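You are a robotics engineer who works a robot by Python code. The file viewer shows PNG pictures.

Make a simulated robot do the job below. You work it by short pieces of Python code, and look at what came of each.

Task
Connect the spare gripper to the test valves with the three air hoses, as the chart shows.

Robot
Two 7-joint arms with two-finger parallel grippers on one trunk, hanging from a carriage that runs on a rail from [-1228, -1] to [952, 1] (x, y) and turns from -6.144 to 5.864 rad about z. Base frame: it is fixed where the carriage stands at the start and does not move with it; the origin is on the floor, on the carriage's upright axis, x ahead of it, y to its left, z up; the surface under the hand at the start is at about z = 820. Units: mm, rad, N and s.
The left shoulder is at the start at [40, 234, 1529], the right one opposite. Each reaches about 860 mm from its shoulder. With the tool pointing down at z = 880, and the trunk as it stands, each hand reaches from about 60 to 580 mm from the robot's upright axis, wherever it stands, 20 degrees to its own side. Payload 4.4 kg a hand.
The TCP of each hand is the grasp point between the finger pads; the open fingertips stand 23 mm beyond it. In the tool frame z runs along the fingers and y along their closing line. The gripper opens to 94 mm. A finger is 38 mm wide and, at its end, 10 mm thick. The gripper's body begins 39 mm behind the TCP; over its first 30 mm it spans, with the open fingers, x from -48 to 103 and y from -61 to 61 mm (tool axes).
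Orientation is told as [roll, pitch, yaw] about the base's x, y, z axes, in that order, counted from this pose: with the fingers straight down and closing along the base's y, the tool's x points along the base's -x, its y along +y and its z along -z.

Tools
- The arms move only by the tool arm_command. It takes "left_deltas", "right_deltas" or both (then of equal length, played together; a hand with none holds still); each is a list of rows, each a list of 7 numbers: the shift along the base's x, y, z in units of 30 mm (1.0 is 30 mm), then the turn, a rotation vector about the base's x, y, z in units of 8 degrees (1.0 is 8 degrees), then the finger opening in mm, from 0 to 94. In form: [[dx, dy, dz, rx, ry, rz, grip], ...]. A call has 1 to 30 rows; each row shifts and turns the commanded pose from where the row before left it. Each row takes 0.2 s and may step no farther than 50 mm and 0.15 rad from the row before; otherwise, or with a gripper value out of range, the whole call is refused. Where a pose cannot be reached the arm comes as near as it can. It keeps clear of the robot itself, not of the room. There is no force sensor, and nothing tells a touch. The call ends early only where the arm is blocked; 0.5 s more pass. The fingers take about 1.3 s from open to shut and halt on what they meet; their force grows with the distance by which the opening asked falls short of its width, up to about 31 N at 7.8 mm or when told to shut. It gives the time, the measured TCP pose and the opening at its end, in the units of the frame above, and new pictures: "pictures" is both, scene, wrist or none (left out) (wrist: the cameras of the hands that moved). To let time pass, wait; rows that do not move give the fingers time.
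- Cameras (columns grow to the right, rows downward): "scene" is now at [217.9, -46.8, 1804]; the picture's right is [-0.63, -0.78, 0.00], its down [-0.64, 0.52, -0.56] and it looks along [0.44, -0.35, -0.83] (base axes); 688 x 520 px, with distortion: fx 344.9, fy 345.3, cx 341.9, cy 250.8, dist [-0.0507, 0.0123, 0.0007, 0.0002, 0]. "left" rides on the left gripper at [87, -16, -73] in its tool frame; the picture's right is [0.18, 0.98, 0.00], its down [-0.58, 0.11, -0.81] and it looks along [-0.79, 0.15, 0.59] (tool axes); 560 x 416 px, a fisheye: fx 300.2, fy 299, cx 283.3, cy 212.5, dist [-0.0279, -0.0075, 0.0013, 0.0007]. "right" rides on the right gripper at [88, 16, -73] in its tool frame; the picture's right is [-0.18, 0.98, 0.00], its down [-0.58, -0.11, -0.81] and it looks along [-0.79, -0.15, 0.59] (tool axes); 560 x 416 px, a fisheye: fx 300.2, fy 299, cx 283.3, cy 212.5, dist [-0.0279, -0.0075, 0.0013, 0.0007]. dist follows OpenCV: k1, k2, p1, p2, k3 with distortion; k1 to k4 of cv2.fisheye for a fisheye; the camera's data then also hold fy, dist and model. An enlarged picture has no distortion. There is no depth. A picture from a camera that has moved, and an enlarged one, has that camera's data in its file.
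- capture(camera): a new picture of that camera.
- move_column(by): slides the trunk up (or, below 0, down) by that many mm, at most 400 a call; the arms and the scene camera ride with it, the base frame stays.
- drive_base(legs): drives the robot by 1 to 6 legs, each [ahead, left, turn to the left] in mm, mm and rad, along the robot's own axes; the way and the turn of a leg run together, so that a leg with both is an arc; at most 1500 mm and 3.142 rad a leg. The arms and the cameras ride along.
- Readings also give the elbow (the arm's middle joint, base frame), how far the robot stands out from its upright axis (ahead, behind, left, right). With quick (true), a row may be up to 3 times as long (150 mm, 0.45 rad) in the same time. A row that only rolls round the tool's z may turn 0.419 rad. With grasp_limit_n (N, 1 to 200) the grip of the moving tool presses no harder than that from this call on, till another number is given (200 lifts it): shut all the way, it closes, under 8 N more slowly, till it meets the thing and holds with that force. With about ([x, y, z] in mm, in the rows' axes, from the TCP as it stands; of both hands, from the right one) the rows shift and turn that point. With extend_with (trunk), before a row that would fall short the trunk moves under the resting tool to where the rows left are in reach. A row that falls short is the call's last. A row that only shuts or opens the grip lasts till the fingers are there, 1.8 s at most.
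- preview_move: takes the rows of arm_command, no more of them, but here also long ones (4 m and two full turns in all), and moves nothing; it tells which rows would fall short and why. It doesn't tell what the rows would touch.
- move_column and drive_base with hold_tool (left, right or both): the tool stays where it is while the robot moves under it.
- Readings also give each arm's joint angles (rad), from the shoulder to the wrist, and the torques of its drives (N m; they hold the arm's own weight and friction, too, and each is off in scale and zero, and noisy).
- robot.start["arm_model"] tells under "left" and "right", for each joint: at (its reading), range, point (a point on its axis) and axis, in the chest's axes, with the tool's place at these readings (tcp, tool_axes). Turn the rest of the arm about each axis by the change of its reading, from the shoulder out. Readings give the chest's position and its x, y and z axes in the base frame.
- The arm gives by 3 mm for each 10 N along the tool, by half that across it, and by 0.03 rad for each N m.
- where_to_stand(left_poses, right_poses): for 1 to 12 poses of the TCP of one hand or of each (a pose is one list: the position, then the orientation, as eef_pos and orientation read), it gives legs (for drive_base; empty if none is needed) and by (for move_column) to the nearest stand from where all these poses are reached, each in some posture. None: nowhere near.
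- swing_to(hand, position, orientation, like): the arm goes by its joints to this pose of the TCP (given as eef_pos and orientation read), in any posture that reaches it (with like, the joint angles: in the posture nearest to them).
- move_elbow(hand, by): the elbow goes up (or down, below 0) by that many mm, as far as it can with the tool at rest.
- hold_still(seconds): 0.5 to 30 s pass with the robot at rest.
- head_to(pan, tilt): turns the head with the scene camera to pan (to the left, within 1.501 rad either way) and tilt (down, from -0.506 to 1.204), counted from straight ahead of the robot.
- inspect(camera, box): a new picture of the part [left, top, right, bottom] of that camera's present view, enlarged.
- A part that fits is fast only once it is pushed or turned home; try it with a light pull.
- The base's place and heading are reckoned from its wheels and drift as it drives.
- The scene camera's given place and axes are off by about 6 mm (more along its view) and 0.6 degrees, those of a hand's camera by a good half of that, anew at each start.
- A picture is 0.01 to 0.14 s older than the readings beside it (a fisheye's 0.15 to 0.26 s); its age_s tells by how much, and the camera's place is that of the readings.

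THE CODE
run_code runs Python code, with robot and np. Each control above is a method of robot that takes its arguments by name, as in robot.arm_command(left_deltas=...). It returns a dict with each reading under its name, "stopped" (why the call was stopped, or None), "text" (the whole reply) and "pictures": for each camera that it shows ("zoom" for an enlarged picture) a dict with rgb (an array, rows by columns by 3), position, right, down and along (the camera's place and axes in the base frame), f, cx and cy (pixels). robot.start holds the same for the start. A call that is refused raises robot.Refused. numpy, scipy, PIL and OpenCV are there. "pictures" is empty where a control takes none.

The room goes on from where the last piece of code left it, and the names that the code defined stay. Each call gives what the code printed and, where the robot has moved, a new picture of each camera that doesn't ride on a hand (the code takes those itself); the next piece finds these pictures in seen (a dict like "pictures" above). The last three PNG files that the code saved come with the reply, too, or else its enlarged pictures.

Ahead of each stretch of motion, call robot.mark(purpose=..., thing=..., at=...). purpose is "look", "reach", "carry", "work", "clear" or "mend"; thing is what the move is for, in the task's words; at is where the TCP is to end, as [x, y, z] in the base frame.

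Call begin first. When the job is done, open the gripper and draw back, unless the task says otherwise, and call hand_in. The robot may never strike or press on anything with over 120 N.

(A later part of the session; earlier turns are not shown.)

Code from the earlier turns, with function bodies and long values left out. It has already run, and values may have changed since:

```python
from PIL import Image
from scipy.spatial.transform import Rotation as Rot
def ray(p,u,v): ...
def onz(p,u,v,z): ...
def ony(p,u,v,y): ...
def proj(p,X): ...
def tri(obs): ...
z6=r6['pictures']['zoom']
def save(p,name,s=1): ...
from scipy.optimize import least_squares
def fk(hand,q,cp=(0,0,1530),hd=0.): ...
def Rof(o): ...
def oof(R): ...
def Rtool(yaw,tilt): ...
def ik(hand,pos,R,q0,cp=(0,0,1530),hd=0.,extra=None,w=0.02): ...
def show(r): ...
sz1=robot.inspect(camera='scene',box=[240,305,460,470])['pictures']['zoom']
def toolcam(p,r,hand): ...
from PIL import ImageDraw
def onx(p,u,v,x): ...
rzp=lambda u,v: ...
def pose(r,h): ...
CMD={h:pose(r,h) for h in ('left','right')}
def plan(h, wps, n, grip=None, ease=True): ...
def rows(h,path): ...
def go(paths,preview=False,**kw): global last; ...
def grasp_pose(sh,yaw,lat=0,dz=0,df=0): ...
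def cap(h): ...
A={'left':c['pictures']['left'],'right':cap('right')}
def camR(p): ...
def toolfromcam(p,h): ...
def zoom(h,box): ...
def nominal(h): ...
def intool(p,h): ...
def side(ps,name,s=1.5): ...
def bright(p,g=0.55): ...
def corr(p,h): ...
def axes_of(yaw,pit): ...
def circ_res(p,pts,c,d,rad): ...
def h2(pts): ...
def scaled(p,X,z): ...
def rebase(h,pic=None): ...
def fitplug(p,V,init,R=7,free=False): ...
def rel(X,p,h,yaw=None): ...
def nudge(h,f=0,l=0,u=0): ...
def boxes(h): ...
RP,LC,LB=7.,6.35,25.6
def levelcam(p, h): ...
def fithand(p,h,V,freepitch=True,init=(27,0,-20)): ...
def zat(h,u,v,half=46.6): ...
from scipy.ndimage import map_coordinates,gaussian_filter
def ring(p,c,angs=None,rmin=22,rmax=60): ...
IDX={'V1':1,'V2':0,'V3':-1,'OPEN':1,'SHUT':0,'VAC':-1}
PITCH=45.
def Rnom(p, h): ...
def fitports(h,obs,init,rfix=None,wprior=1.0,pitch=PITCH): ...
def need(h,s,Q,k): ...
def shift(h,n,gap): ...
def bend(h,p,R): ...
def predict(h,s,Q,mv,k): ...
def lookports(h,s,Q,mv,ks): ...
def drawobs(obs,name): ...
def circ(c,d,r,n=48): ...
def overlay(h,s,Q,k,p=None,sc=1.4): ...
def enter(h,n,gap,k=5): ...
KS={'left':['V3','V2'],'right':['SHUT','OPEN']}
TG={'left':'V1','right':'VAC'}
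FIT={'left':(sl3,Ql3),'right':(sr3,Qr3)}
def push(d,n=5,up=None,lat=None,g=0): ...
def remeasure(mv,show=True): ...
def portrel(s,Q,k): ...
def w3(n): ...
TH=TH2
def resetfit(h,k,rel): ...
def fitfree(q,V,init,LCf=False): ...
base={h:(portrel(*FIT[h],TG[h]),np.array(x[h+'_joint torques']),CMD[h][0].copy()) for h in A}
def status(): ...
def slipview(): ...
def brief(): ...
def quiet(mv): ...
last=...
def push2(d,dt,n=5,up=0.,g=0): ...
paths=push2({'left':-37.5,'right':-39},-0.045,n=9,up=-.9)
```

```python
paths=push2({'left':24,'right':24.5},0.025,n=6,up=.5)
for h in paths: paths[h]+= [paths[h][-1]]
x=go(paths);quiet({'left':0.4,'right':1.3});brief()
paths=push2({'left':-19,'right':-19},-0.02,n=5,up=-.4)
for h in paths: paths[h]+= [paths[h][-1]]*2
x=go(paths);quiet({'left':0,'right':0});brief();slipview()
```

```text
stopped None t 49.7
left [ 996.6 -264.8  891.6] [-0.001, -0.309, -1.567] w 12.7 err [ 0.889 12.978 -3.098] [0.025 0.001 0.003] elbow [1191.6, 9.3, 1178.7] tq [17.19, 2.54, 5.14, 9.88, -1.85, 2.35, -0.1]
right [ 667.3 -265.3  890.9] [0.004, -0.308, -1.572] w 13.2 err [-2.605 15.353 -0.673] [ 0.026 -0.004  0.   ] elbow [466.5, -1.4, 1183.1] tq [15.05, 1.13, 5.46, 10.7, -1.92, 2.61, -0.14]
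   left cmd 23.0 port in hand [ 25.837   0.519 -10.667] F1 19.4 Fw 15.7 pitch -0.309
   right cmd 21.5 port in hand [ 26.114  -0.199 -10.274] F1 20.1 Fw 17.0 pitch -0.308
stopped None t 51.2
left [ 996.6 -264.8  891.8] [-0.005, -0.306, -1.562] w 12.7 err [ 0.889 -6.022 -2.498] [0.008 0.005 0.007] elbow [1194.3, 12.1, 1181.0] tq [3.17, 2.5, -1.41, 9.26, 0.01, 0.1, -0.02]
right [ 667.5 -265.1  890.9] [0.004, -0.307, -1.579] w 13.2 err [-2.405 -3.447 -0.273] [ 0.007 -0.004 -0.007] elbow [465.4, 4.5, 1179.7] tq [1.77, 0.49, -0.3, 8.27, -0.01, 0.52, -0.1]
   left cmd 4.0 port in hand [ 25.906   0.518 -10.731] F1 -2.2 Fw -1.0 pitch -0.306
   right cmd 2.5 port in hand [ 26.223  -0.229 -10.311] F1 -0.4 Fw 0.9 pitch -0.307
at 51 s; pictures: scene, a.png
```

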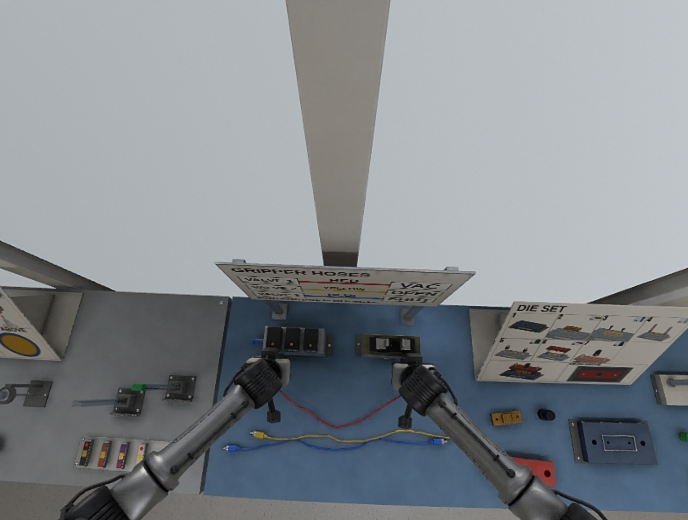

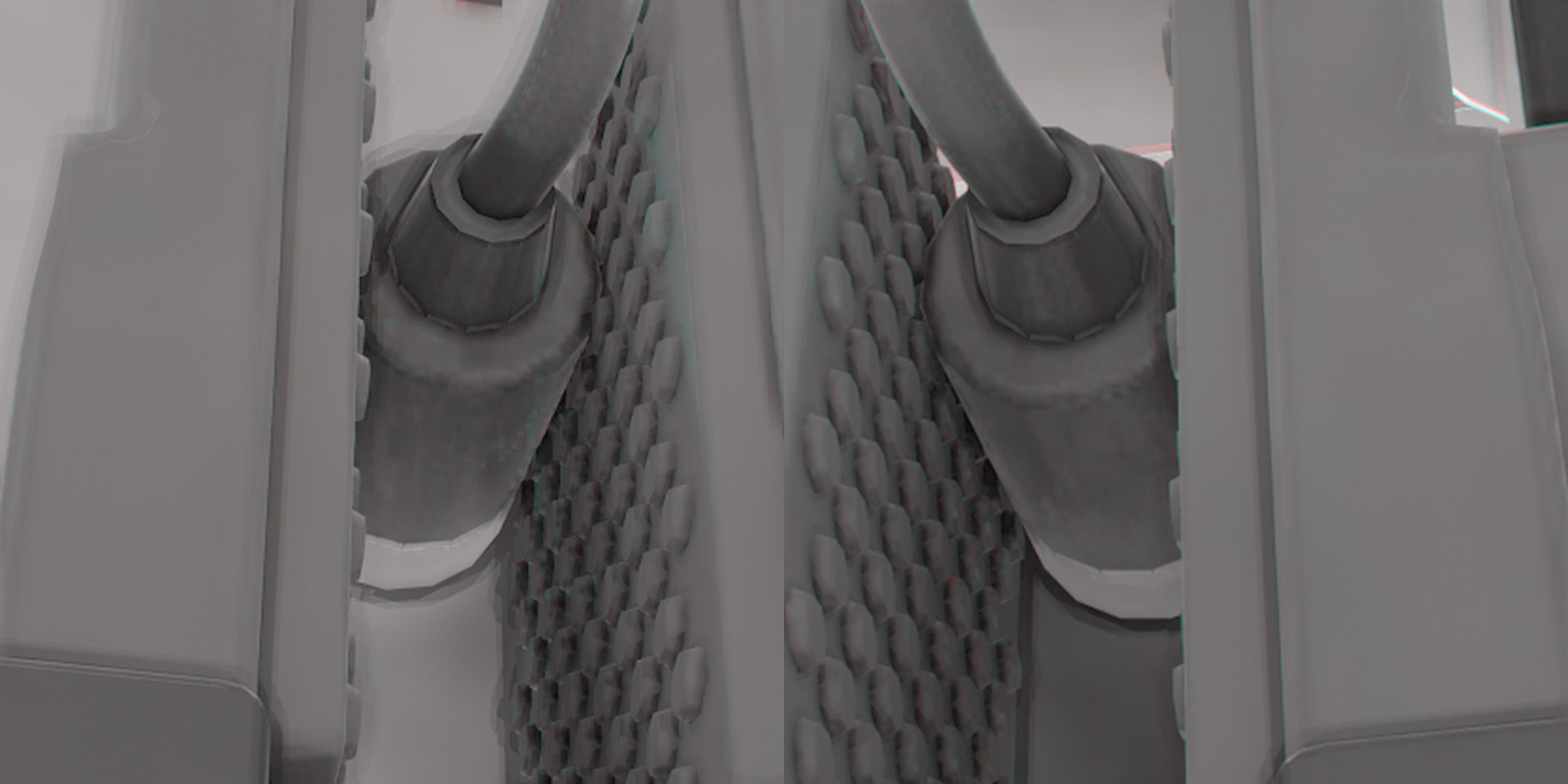

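```python
robot.mark(purpose='clear',thing='red hose plugs',at=list(map(float,CMD['left'][0])))
x=go({h:[(CMD[h][0],CMD[h][1],26)] for h in A});quiet({'left':-2,'right':-2});brief()
ZE={h:zoom(h,[235,135,315,225] if h=='left' else [250,140,330,230]) for h in A}
side([bright(ZE[h],.7) for h in A],'a.png',1.4)
sA=robot.inspect(camera='scene',box=[210,380,350,480])['pictures']['zoom'];sB=robot.inspect(camera='scene',box=[340,380,480,480])['pictures']['zoom']
save(sA,'l.png',1.5);save(sB,'r.png',1.5)
```

```text
stopped None t 52.1
left [ 996.3 -260.9  894.4] [-0.007, -0.32, -1.56] w 25.9 err [ 0.589 -2.122  0.102] [-0.006  0.007  0.009] elbow [1194.0, 16.9, 1181.3] tq [3.29, 4.25, -0.42, 7.22, -0.22, 0.11, 0.03]
right [ 669.3 -262.4  891.3] [0.006, -0.307, -1.579] w 25.8 err [-0.605 -0.747  0.127] [ 0.007 -0.006 -0.006] elbow [466.0, 7.0, 1180.3] tq [1.22, 2.01, 0.63, 6.92, -0.26, 0.33, -0.03]
   left cmd 4.0 port in hand [ 29.361   0.534 -13.336] F1 -2.0 Fw -0.2 pitch -0.32
   right cmd 2.5 port in hand [ 27.866  -2.147 -11.282] F1 -1.2 Fw 0.8 pitch -0.307
at 52 s; pictures: scene, a.png, l.png, r.png
```

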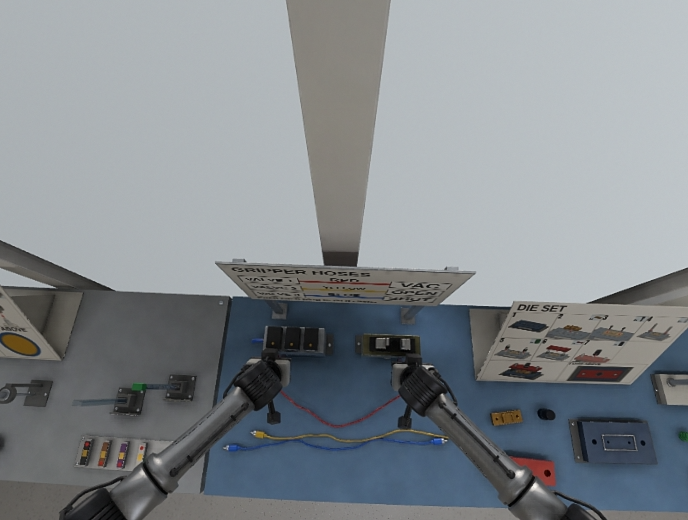

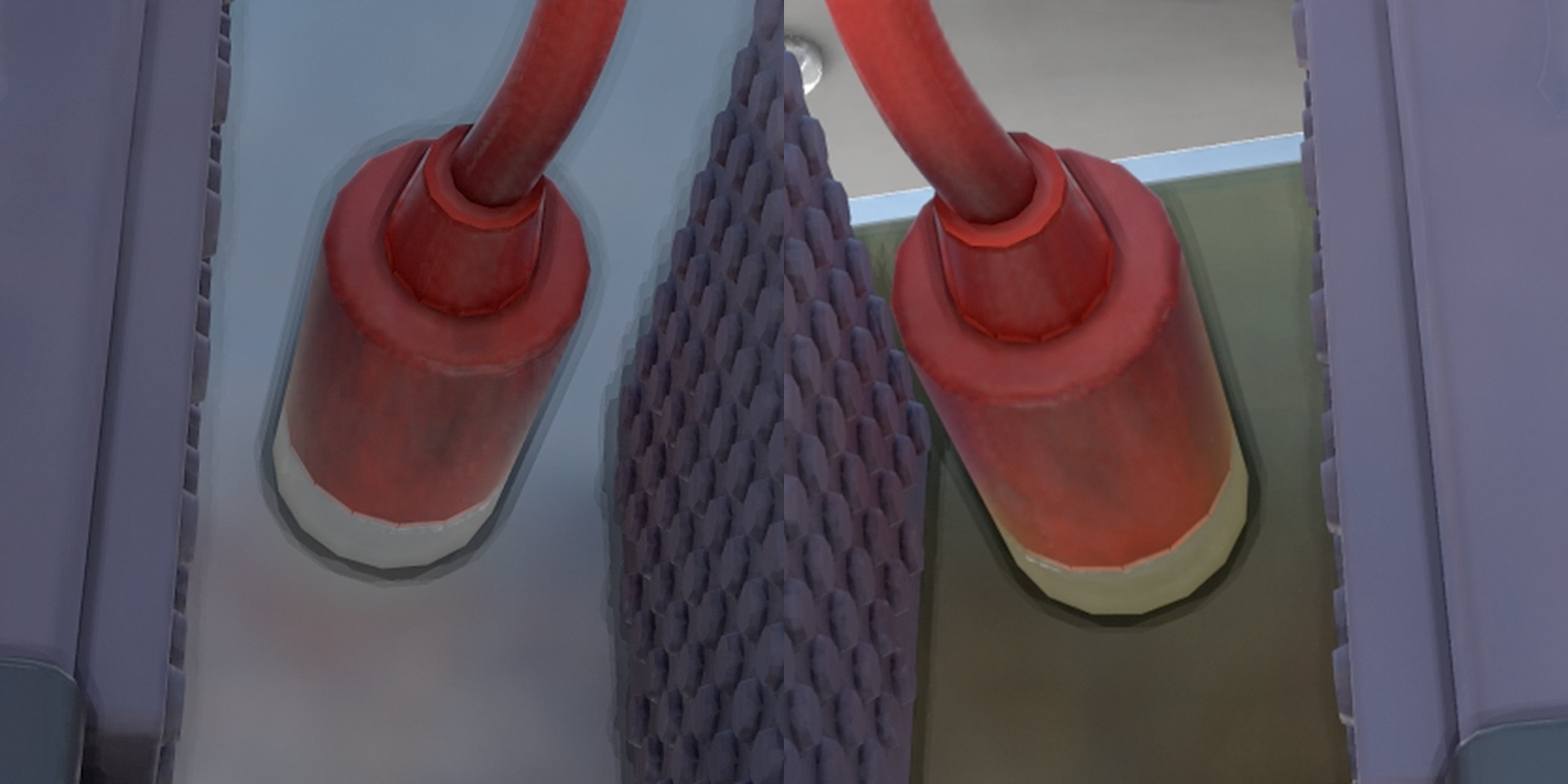

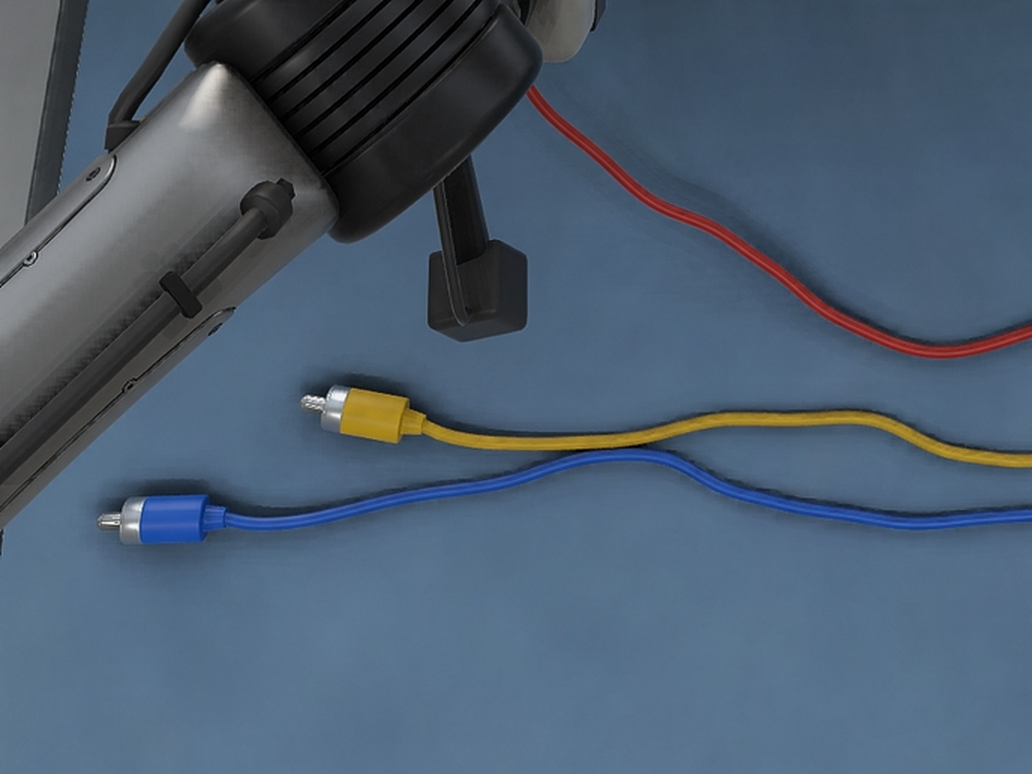

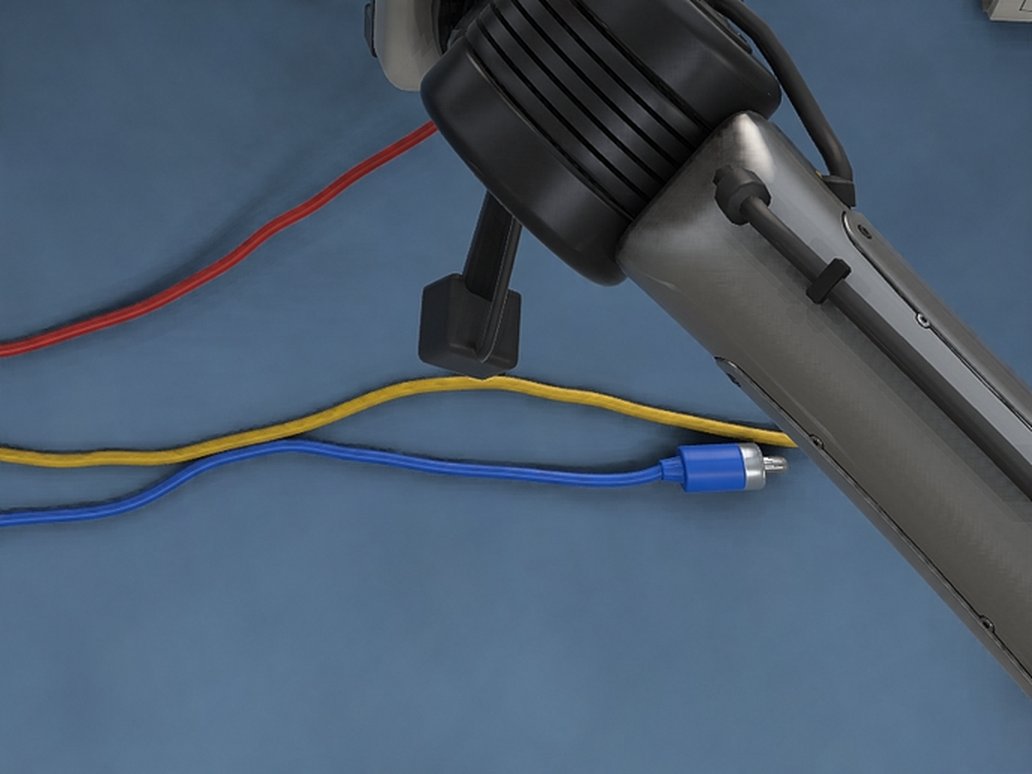

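```python
def segbox(o,X,lo,hi):
    d=X-o;d=np.where(np.abs(d)<1e-9,1e-9,d);t1=(lo-o)/d;t2=(hi-o)/d
    a=np.minimum(t1,t2).max(1);b=np.maximum(t1,t2).min(1);return (a<b)&(a<.985)&(b>0)
def plugpts(v,o):
    d,l,u=axes_of(v[3],v[4]);P=[];T=[];K=[];Rm=RP*0.987
    for k,L in(('sh',0),('col',LC),('back',LB)):
        for a in np.radians(np.arange(0,360,4)):
            n=l*np.cos(a)+u*np.sin(a);X=v[:3]-d*L+Rm*n;fac=n@(o-X)/np.linalg.norm(o-X)
            if (k!='back' and fac>0.06) or (k=='back' and fac<0.0):
                P.append((L,a));K.append(k)
    w=o-v[:3];wl,wu=w@l,w@u;a0=np.arctan2(wu,wl);da=np.arccos(Rm/np.hypot(wl,wu))
    for sg in(-1,1):
        for L in np.linspace(1,LB-1,22): P.append((L,a0+sg*da));K.append('side')
    return np.array(P),np.array(K)
def plugX(v,P):
    d,l,u=axes_of(v[3],v[4]);n=np.outer(np.cos(P[:,1]),l)+np.outer(np.sin(P[:,1]),u)
    return v[:3]-np.outer(P[:,0],d)+RP*.987*n,np.cross(d,n),d
def autofit(p,h,init,w,prior=(0.05,0.03),pm=(0,0),ranges=(14,7,4,3,3)):
    q=levelcam(p,h);o=q['position'];M=Rtool(0,TH);img=gaussian_filter(np.sqrt(p['rgb'].astype(float)),(0.8,0.8,0))
    v=np.array(init,float)
    for rg in ranges:
        P,K=plugpts(v,o);X,T,d=plugX(v,P);T[K=='side']=d
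        Xt=X@M;ot=o@M;vis=np.ones(len(X),bool)
        for sg in(-1,1):
            ys=sorted([sg*(w/2-0.9),sg*(w/2+11)]);vis&=~segbox(ot,Xt,np.array([-19,ys[0],-39]),np.array([19.3,ys[1],23]))
        # hidden by the strain relief and the hose
        for L,r_ in((LB+2,4.4),(LB+5,4),(LB+8,3.6),(LB+12,3.4),(LB+16,3.4)):
            c=v[:3]-d*L;e=(X-o)/np.linalg.norm(X-o,axis=1)[:,None];vis&=np.linalg.norm(np.cross(c-o,e),axis=1)>r_
        P,K,X,T=P[vis],K[vis],X[vis],T[vis]
        U=proj(q,X);t=proj(q,X+.1*T)-U;t/=np.linalg.norm(t,axis=1)[:,None];N=np.stack([-t[:,1],t[:,0]],1)
        ss=np.arange(-rg,rg+.01,.25);G=np.zeros((len(U),len(ss)))
        for c in range(3):
            pr=sum(map_coordinates(img[...,c],[U[:,1,None]+N[:,1,None]*ss+t[:,1,None]*j,U[:,0,None]+N[:,0,None]*ss+t[:,0,None]*j],order=1,mode='nearest') for j in(-1.5,0,1.5))
            G+=np.gradient(pr,axis=1)**2
        off=ss[G.argmax(1)];E=U+N*off[:,None]
        def f(z): return np.r_[((proj(q,plugX(z,P)[0])-E)*N).sum(1)/1.0,(z[3]-pm[0])/prior[0]*3,(z[4]-pm[1])/prior[1]*3]
        s=least_squares(f,v,loss='cauchy',f_scale=1.2,x_scale=[1,1,1,.03,.03]);v=s.x
    im=bright(p,.7).resize((840,840),Image.LANCZOS);dr=ImageDraw.Draw(im)
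    for (a,b),(c,e) in zip(proj(q,plugX(v,P)[0]),E):
        a,b,c,e=[(z+.5)*1.5-.5 for z in(a,b,c,e)];dr.ellipse([a-1,b-1,a+1,b+1],fill='lime');dr.point((c,e),fill='magenta')
    return v,np.median(np.abs(s.fun[:-2])),im
ims=[]
for h in A:
    S_,Q=FIT[h];pt=S_.x[:3]+Q[:,1]*PITCH*IDX[TG[h]]
    v,e,im=autofit(ZE[h],h,[*pt,0,0.02],26,prior=(.1,.1));ims.append(im);print(h,v,e,'port-shoulder',Q.T@(pt-v[:3]),Q.T@axes_of(*v[3:5])[0])
side(ims,'a.png',1)
SO=np.array([-3.,-1,0])
for n,(p,a,b) in dict(yL=(sA,(301,401),(403,420)),bL=(sA,(97,522),(204,519)),bR=(sB,(788,464),(681,469))).items():
    a=onz(p,a[0]/1.5,a[1]/1.5,825);b=onz(p,b[0]/1.5,b[1]/1.5,825);print(n,a,b,np.degrees(np.arctan2(*(a-b)[1::-1])))
print(onz(sz1,1009/1.6,320/1.6,825),onz(sz1,62/1.6,600/1.6,825),onz(z6,311,457,825),onz(z6,188,357,825),onz(z6,261,388,825))
```

```text
left [ 28.693   0.594 -13.766   0.009   0.027] 0.779888410716206 port-shoulder [ 0.669 -0.058  0.428] [1.    0.014 0.025]
right [ 26.32   -2.085 -11.344  -0.016   0.044] 0.994099791794111 port-shoulder [ 1.547 -0.068  0.04 ] [ 0.999 -0.021  0.029]
yL [1062.324  -93.473  825.   ] [1026.401  -89.113  825.   ] -6.919870099397425
bL [1126.545  -54.292  825.   ] [1090.33   -56.656  825.   ] 3.734704084952672
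bR [564.501 -94.508 825.   ] [601.236 -91.506 825.   ] -175.32779283690815
[ 565.774 -264.439  825.   ] [1060.898 -108.366  825.   ] [ 499.543 -106.605  825.   ] [565.445 -89.83  825.   ] [ 535.597 -106.354  825.   ]
at 52 s; pictures: a.png
```

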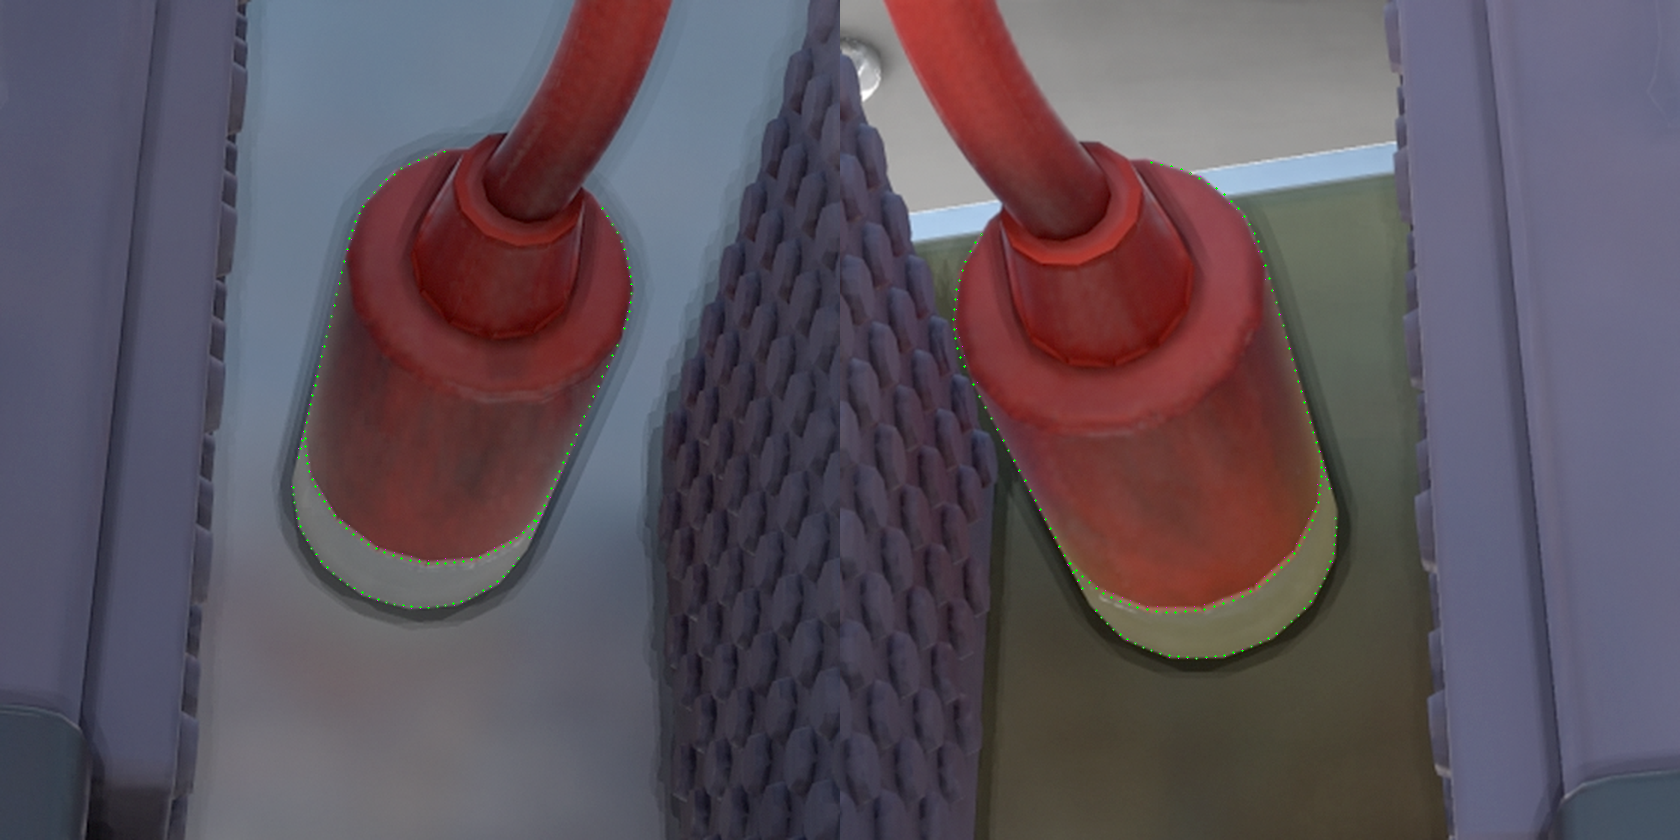

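```python
import glob,os,json
fs=sorted(glob.glob('*_zoom.png'),key=lambda s:int(s.split('_')[0]));print(len(fs),fs[-3:])
im=Image.open(fs[-1]);print(im.info)
cand=[]
for f_ in fs:
    im=Image.open(f_);a=np.array(im.convert('RGB')).astype(int)
    if a.shape[0]==560:
        red=((a[...,0]>1.8*a[...,1])&(a[...,0]>40)).sum()
        if red>28000: cand.append((f_,int(red)))
print(cand)
```

```text
0 []
Traceback (most recent call last):
  File "code50", line 4, in <module>
    im=Image.open(fs[-1]);print(im.info)
                  ~~^^^^
IndexError: list index out of range
at 52 s; pictures: none, as the robot has not moved
```

```python
for h in ZE: bright(ZE[h],.7).resize((1120,1120),Image.LANCZOS).save(h[0]+'.png')
print(os.listdir('.')[:20])
```

```text
['now.json', '.link', 'r.png', '.new', 'a.png', '.mark', 's.png', '.shown', 'l.png', 'printed.txt', 'pics', 'g2.png', 'g1.png', 'b.png']
at 52 s; pictures: l.png, r.png
```

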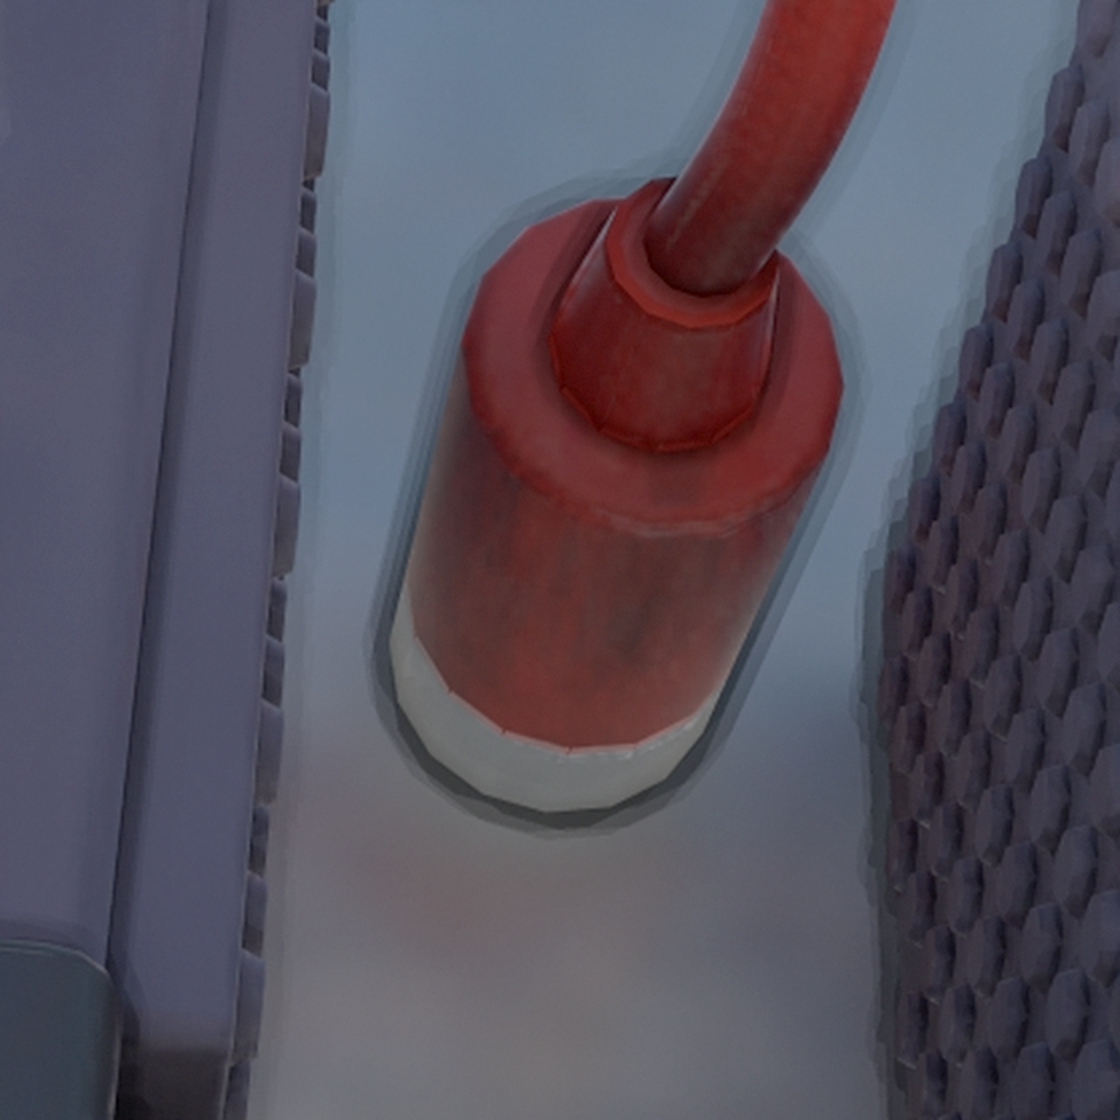

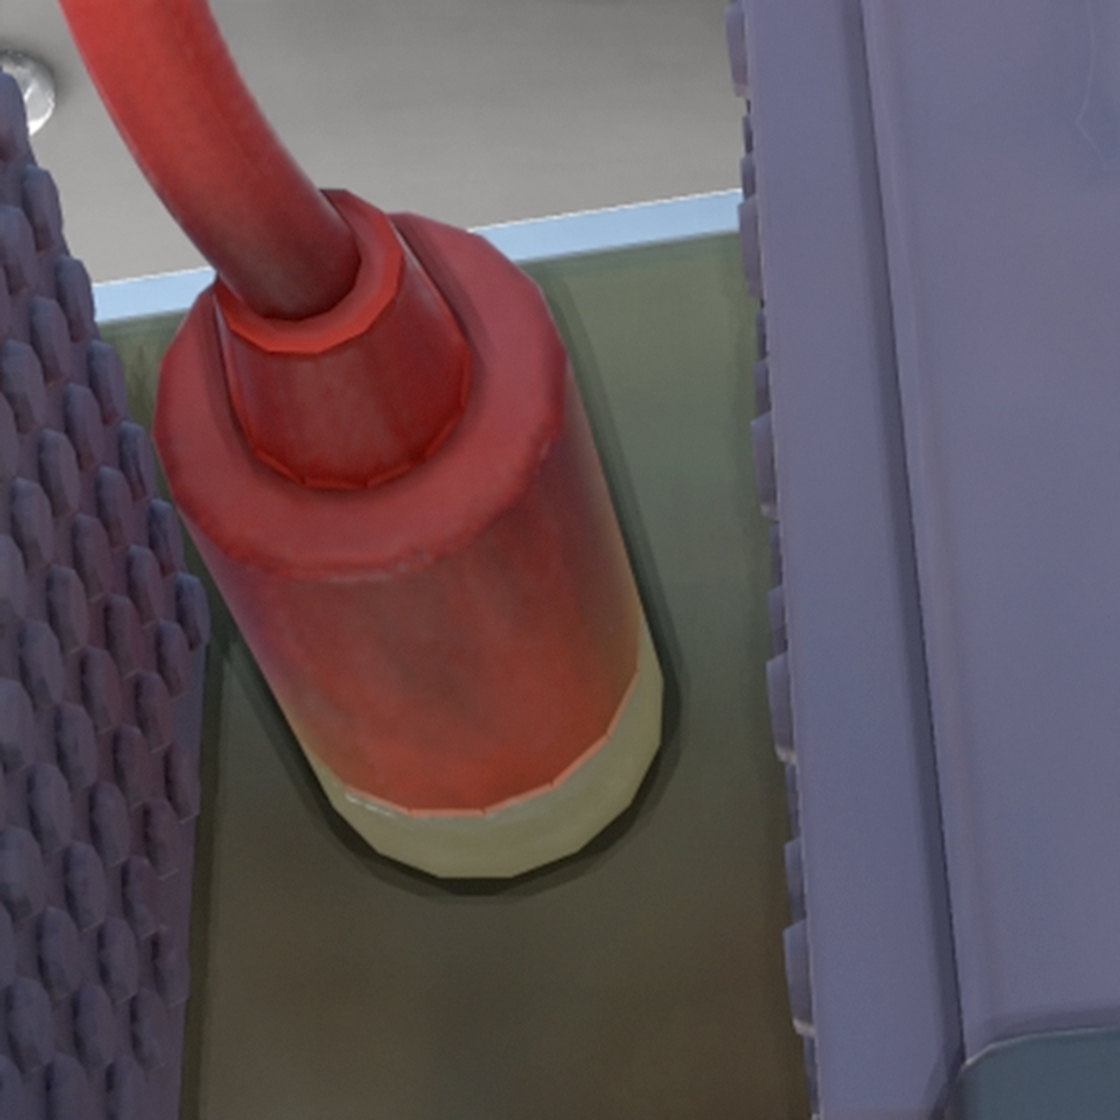

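```python
VF={'left':dict(back=h2([(463,339),(482,276),(529,226),(596,200),(828,316),(844,386),(829,454)]),col=h2([(416,636),(451,691),(504,730),(570,748),(638,743),(695,713)]),sh=h2([(389,643),(398,704),(430,757),(482,794),(545,811),(611,807),(666,779)])),
 'right':dict(back=h2([(152,428),(160,356),(200,291),(405,212),(479,236),(537,287),(567,357)]),col=h2([(344,784),(412,809),(484,809),(553,783),(607,734),(637,670)]),sh=h2([(331,803),(379,852),(443,877),(513,878),(579,852),(631,804),(660,742),(663,675)]))}
for h in A:
    q=levelcam(ZE[h],h)
    for fl in(False,True):
        s=fitfree(q,VF[h],[28,0,-13],fl);S_,Q=FIT[h];g=Q.T@(S_.x[:3]+Q[:,1]*PITCH*IDX[TG[h]]-s.x[:3])
        print(h,s.x,np.abs(s.fun).max(),'port-shoulder',g,'inv',g[0]+g[2]/.435,'axis',Q.T@axes_of(*s.x[3:5])[0])
```

```text
left [ 29.905   0.693 -14.146   0.003   0.047] 0.123068671249754 port-shoulder [-0.542 -0.164  0.81 ] inv 1.3194421692021576 axis [0.999 0.008 0.045]
left [ 28.207   0.509 -13.44    0.003   0.052   6.532  24.814] 0.05840477127581158 port-shoulder [1.154 0.03  0.102] inv 1.3890671422156584 axis [0.999 0.008 0.05 ]
right [ 28.461  -2.305 -11.973  -0.005   0.077] 0.11778640832278797 port-shoulder [-0.585  0.157  0.7  ] inv 1.024096389389889 axis [ 0.998 -0.009  0.063]
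right [ 27.299  -2.141 -11.585  -0.008   0.06    6.803  25.608] 0.0833144612471169 port-shoulder [ 0.572 -0.009  0.294] inv 1.2484535273404955 axis [ 0.999 -0.013  0.046]
at 52 s; pictures: none, as the robot has not moved
```

```python
TH=np.radians(10)
for h in A: rebase(h)
def gp(sh,yaw,f,dn):
    d,l,u=axes_of(yaw,0);return np.array(sh,float)-f*d+[0,0,dn],Rtool(yaw,TH)
yl=np.radians(-7);yr=np.radians(-179.5)
pl,Rl=gp([1049,-93.3,825],yl,31,48);pr,Rr=gp([508,-106,824],yr,34,48)
p0=CMD['left'][0];q0=CMD['right'][0]
paths={'left':plan('left',[(.2,p0+[0,14,32],Rtool(-np.pi/2+.03,np.radians(16))),(.62,np.array([1010,-160,925]),Rtool(-.75,np.radians(12))),(1,pl,Rl)],20,[26]*6+[30]*14),
 'right':plan('right',[(.2,q0+[0,14,33],Rtool(-np.pi/2-.03,np.radians(16))),(.62,np.array([605,-165,925]),Rtool(-2.42,np.radians(12))),(1,pr,Rr)],20,[26]*6+[30]*14)}
go(paths,preview=True)
robot.mark(purpose='reach',thing='yellow hose plugs',at=list(map(float,pl)))
x=go(paths)
Y={'left':zoom('left',[225,85,330,175]),'right':zoom('right',[240,85,345,175])}
side([cap('left'),cap('right')],'a.png',1.2)
side([Y['left'],Y['right']],'l.png',1.4)
v1=robot.inspect(camera='scene',box=[262,335,302,375])['pictures']['zoom'];v2=robot.inspect(camera='scene',box=[385,338,425,378])['pictures']['zoom']
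side([v1,v2],'r.png',1.2)
```

```text
left_deltas max step 15.424920214643018 0.11787542548364355
right_deltas max step 19.171870248160218 0.12207758498381915
every row is in reach
stopped None t 56.5
left [1022.1  -91.5  872.1] [0.001, -0.175, -0.126] w 29.6 err [ 3.869 -1.978 -0.9  ] [ 0.001 -0.001 -0.004] elbow [1075.3, 174.6, 1210.6] tq [-4.95, 0.25, -2.91, 6.62, -0.06, -0.09, 0.01]
right [ 542.5 -105.5  871.9] [-0.008, -0.178, -3.135] w 30.1 err [ 0.501  0.203 -0.1  ] [ 0.008  0.004 -0.004] elbow [537.1, 157.8, 1222.6] tq [-6.28, 1.94, -0.06, 5.93, -0.03, 0.04, -0.11]
at 56 s; pictures: scene, a.png, l.png, r.png
```

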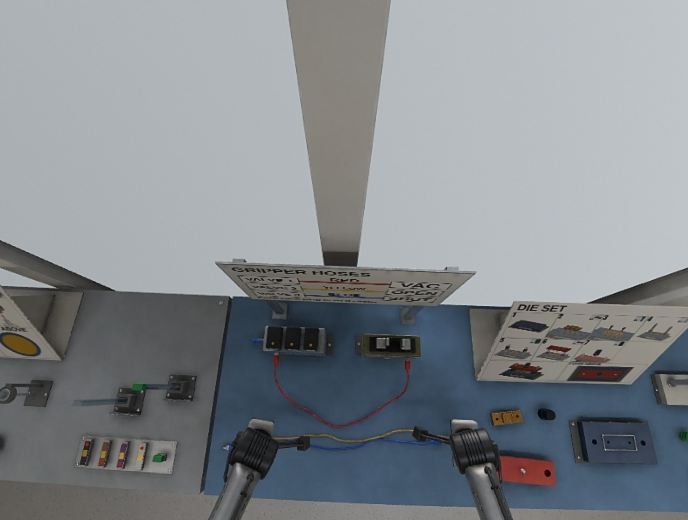

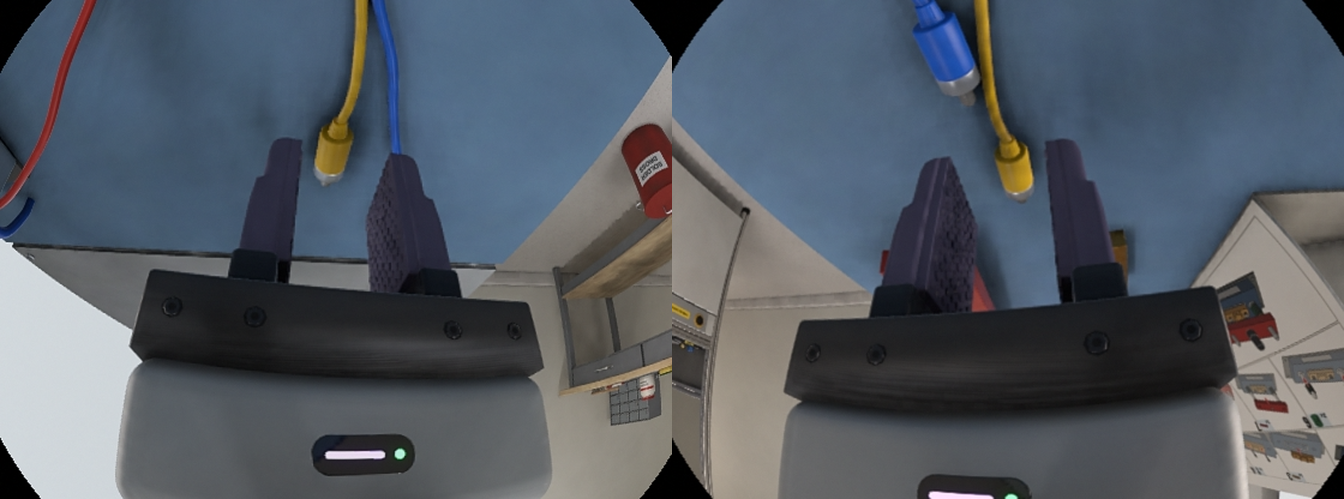

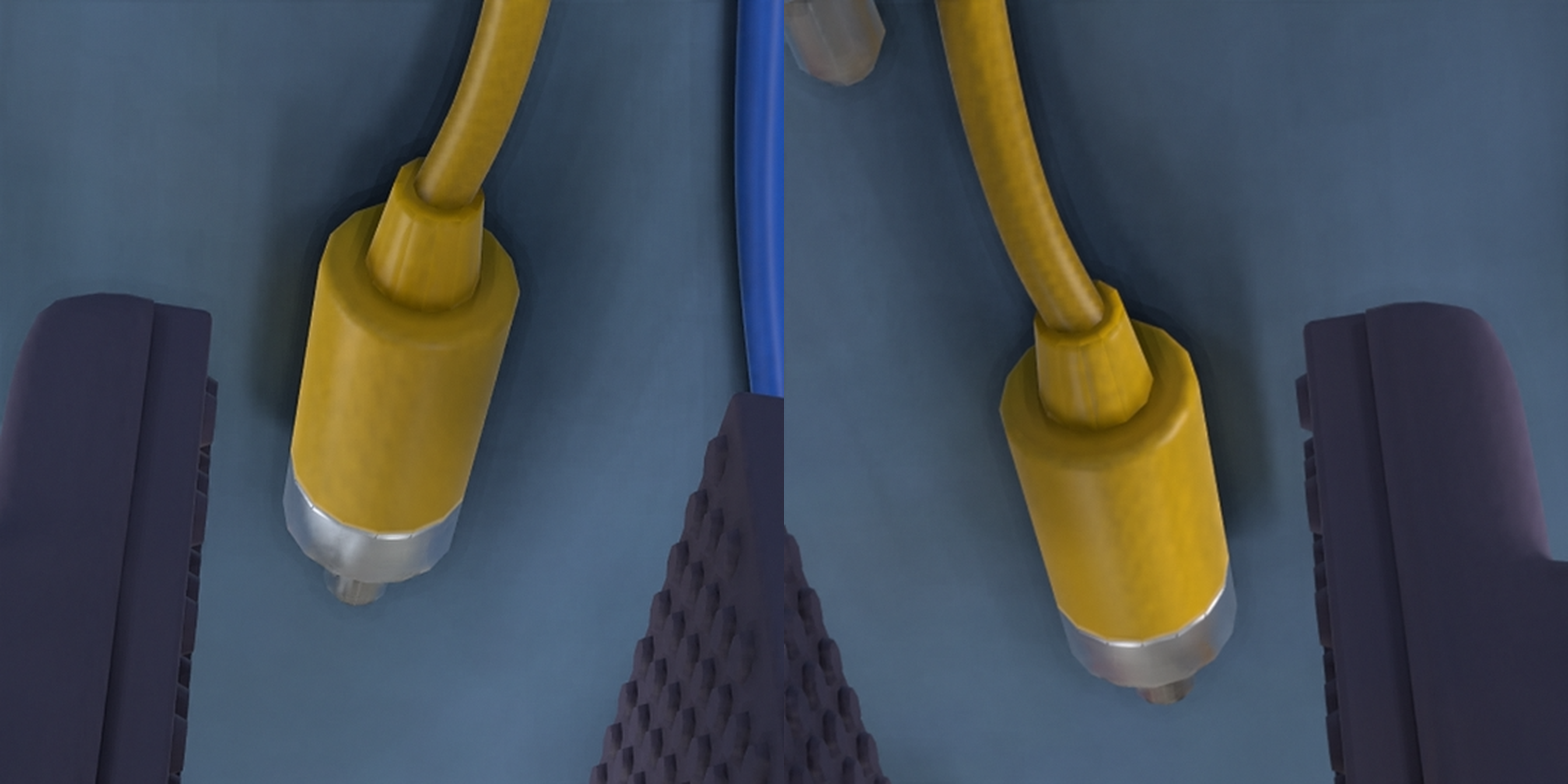

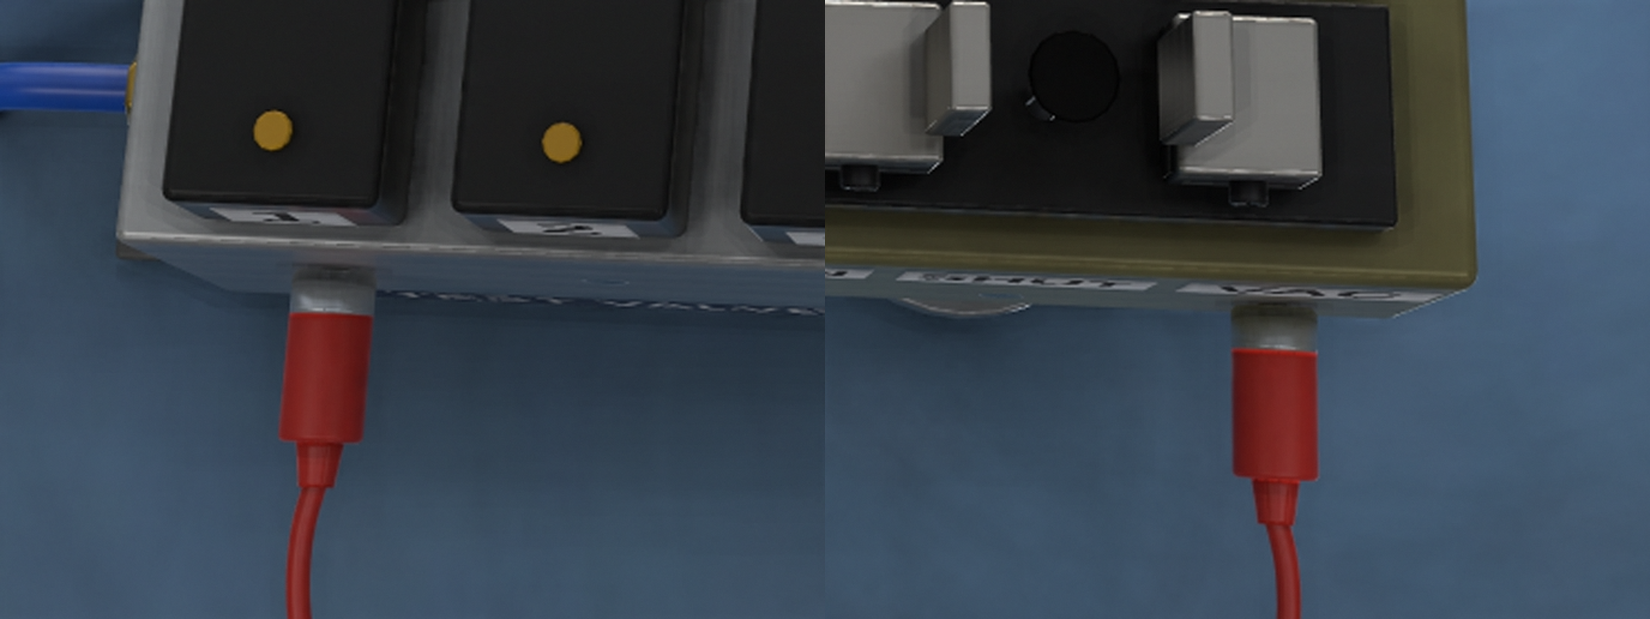

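```python
def initplug(p,h,back,z):
    X=onz(levelcam(p,h),back[0],back[1],z);return [X[0]+LB,X[1],z,0,0]
YV={};ims=[]
for h,b in(('left',(420/1.4,275/1.4)),('right',((1099-784)/1.4,393/1.4))):
    v,e,im=autofit(Y[h],h,initplug(Y[h],h,b,-47.5),30,prior=(.2,.004),pm=(0,0.008));YV[h]=v;ims.append(im);print(h,v,e)
side(ims,'a.png',1)
pl_=levelcam(cap('left'),'left');pr_=levelcam(cap('right'),'right')
for u,v in[(381,20),(391,60),(394,110),(397,150)]: print('blue hose',onz(pl_,u/1.2,v/1.2,YV['left'][2]-4.7))
print('blue tip',onz(pr_,(968-672)/1.2,105/1.2,YV['right'][2]))
```

```text
left [ 25.348  -1.181 -45.866   0.017  -0.022] 0.26803480311247935
right [ 35.706   0.083 -46.092  -0.024  -0.015] 0.2673247167629027
blue hose [-53.483   3.062 -50.566]
blue hose [-37.96   10.731 -50.566]
blue hose [-14.493  18.727 -50.566]
blue hose [  8.351  27.112 -50.566]
blue tip [-18.328  -9.296 -46.092]
at 56 s; pictures: a.png
```

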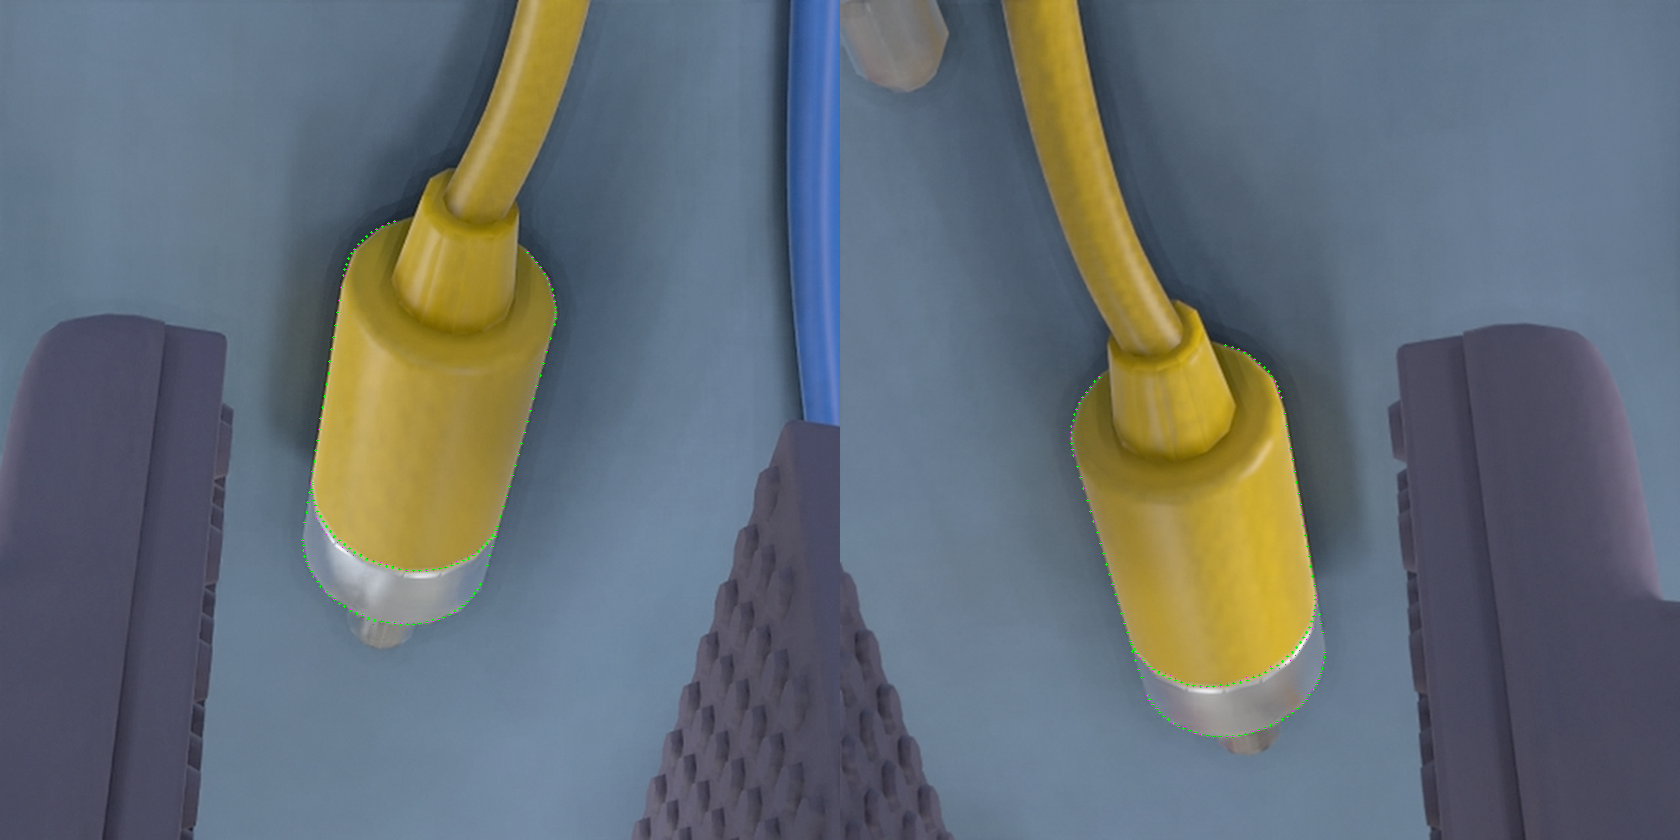

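```python
def goto_grasp(h,f,l,u,dyaw,w,n=4):
    p,R=nudge(h,f,l,u);R=Rot.from_euler('z',dyaw).as_matrix()@R
    p0=CMD[h][0];m=p.copy();m[2]=p0[2]+.55*u
    pa=plan(h,[(.55,m,R),(1,p,R)],n,w);return pa+[(p,R,w),(p,R,0)]
paths={'left':goto_grasp('left',26.8-28.3,-4.2,-28.2,0.017,24),'right':goto_grasp('right',37.4-31.7,0.1,-28.6,-0.024,24)}
robot.mark(purpose='reach',thing='yellow hose plugs',at=list(map(float,paths['left'][-1][0])))
x=go(paths)
ZC={h:zoom(h,boxes(h)) for h in A};ims=[]
for h,f0 in(('left',28.3),('right',31.7)):
    v,e,im=autofit(ZC[h],h,[f0,0.5 if h=='left' else -.3,-19.3,0,0.01],x[h+'_gripper_width'],prior=(.004,.02),pm=(0,0.012),ranges=(22,12,7,4,3,3));ims.append(im);print(h,v,e)
side(ims,'l.png',1);side([cap('left'),cap('right')],'a.png',1.2)
```

```text
stopped None t 58.2
left [1018.9  -90.6  847.5] [0.019, -0.171, -0.117] w 13.0 err [2.67  2.908 2.7  ] [ 0.019  0.001 -0.009] elbow [1076.8, 157.4, 1199.6] tq [-0.79, 0.35, -2.77, 5.54, -0.09, 1.35, 0.15]
right [ 536.8 -108.4  846.4] [0.001, -0.176, 3.128] w 12.5 err [ 0.5   -2.547  3.   ] [-0.001  0.001  0.002] elbow [537.9, 147.2, 1213.6] tq [-8.43, 0.43, -0.79, 2.01, 0.26, -0.39, -0.14]
left [ 38.635   1.259 -24.703  -0.      0.007] 0.8866606852557877
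right [ 26.477   0.83  -17.025  -0.     -0.026] 0.49604798198304834
at 58 s; pictures: scene, l.png, a.png
```

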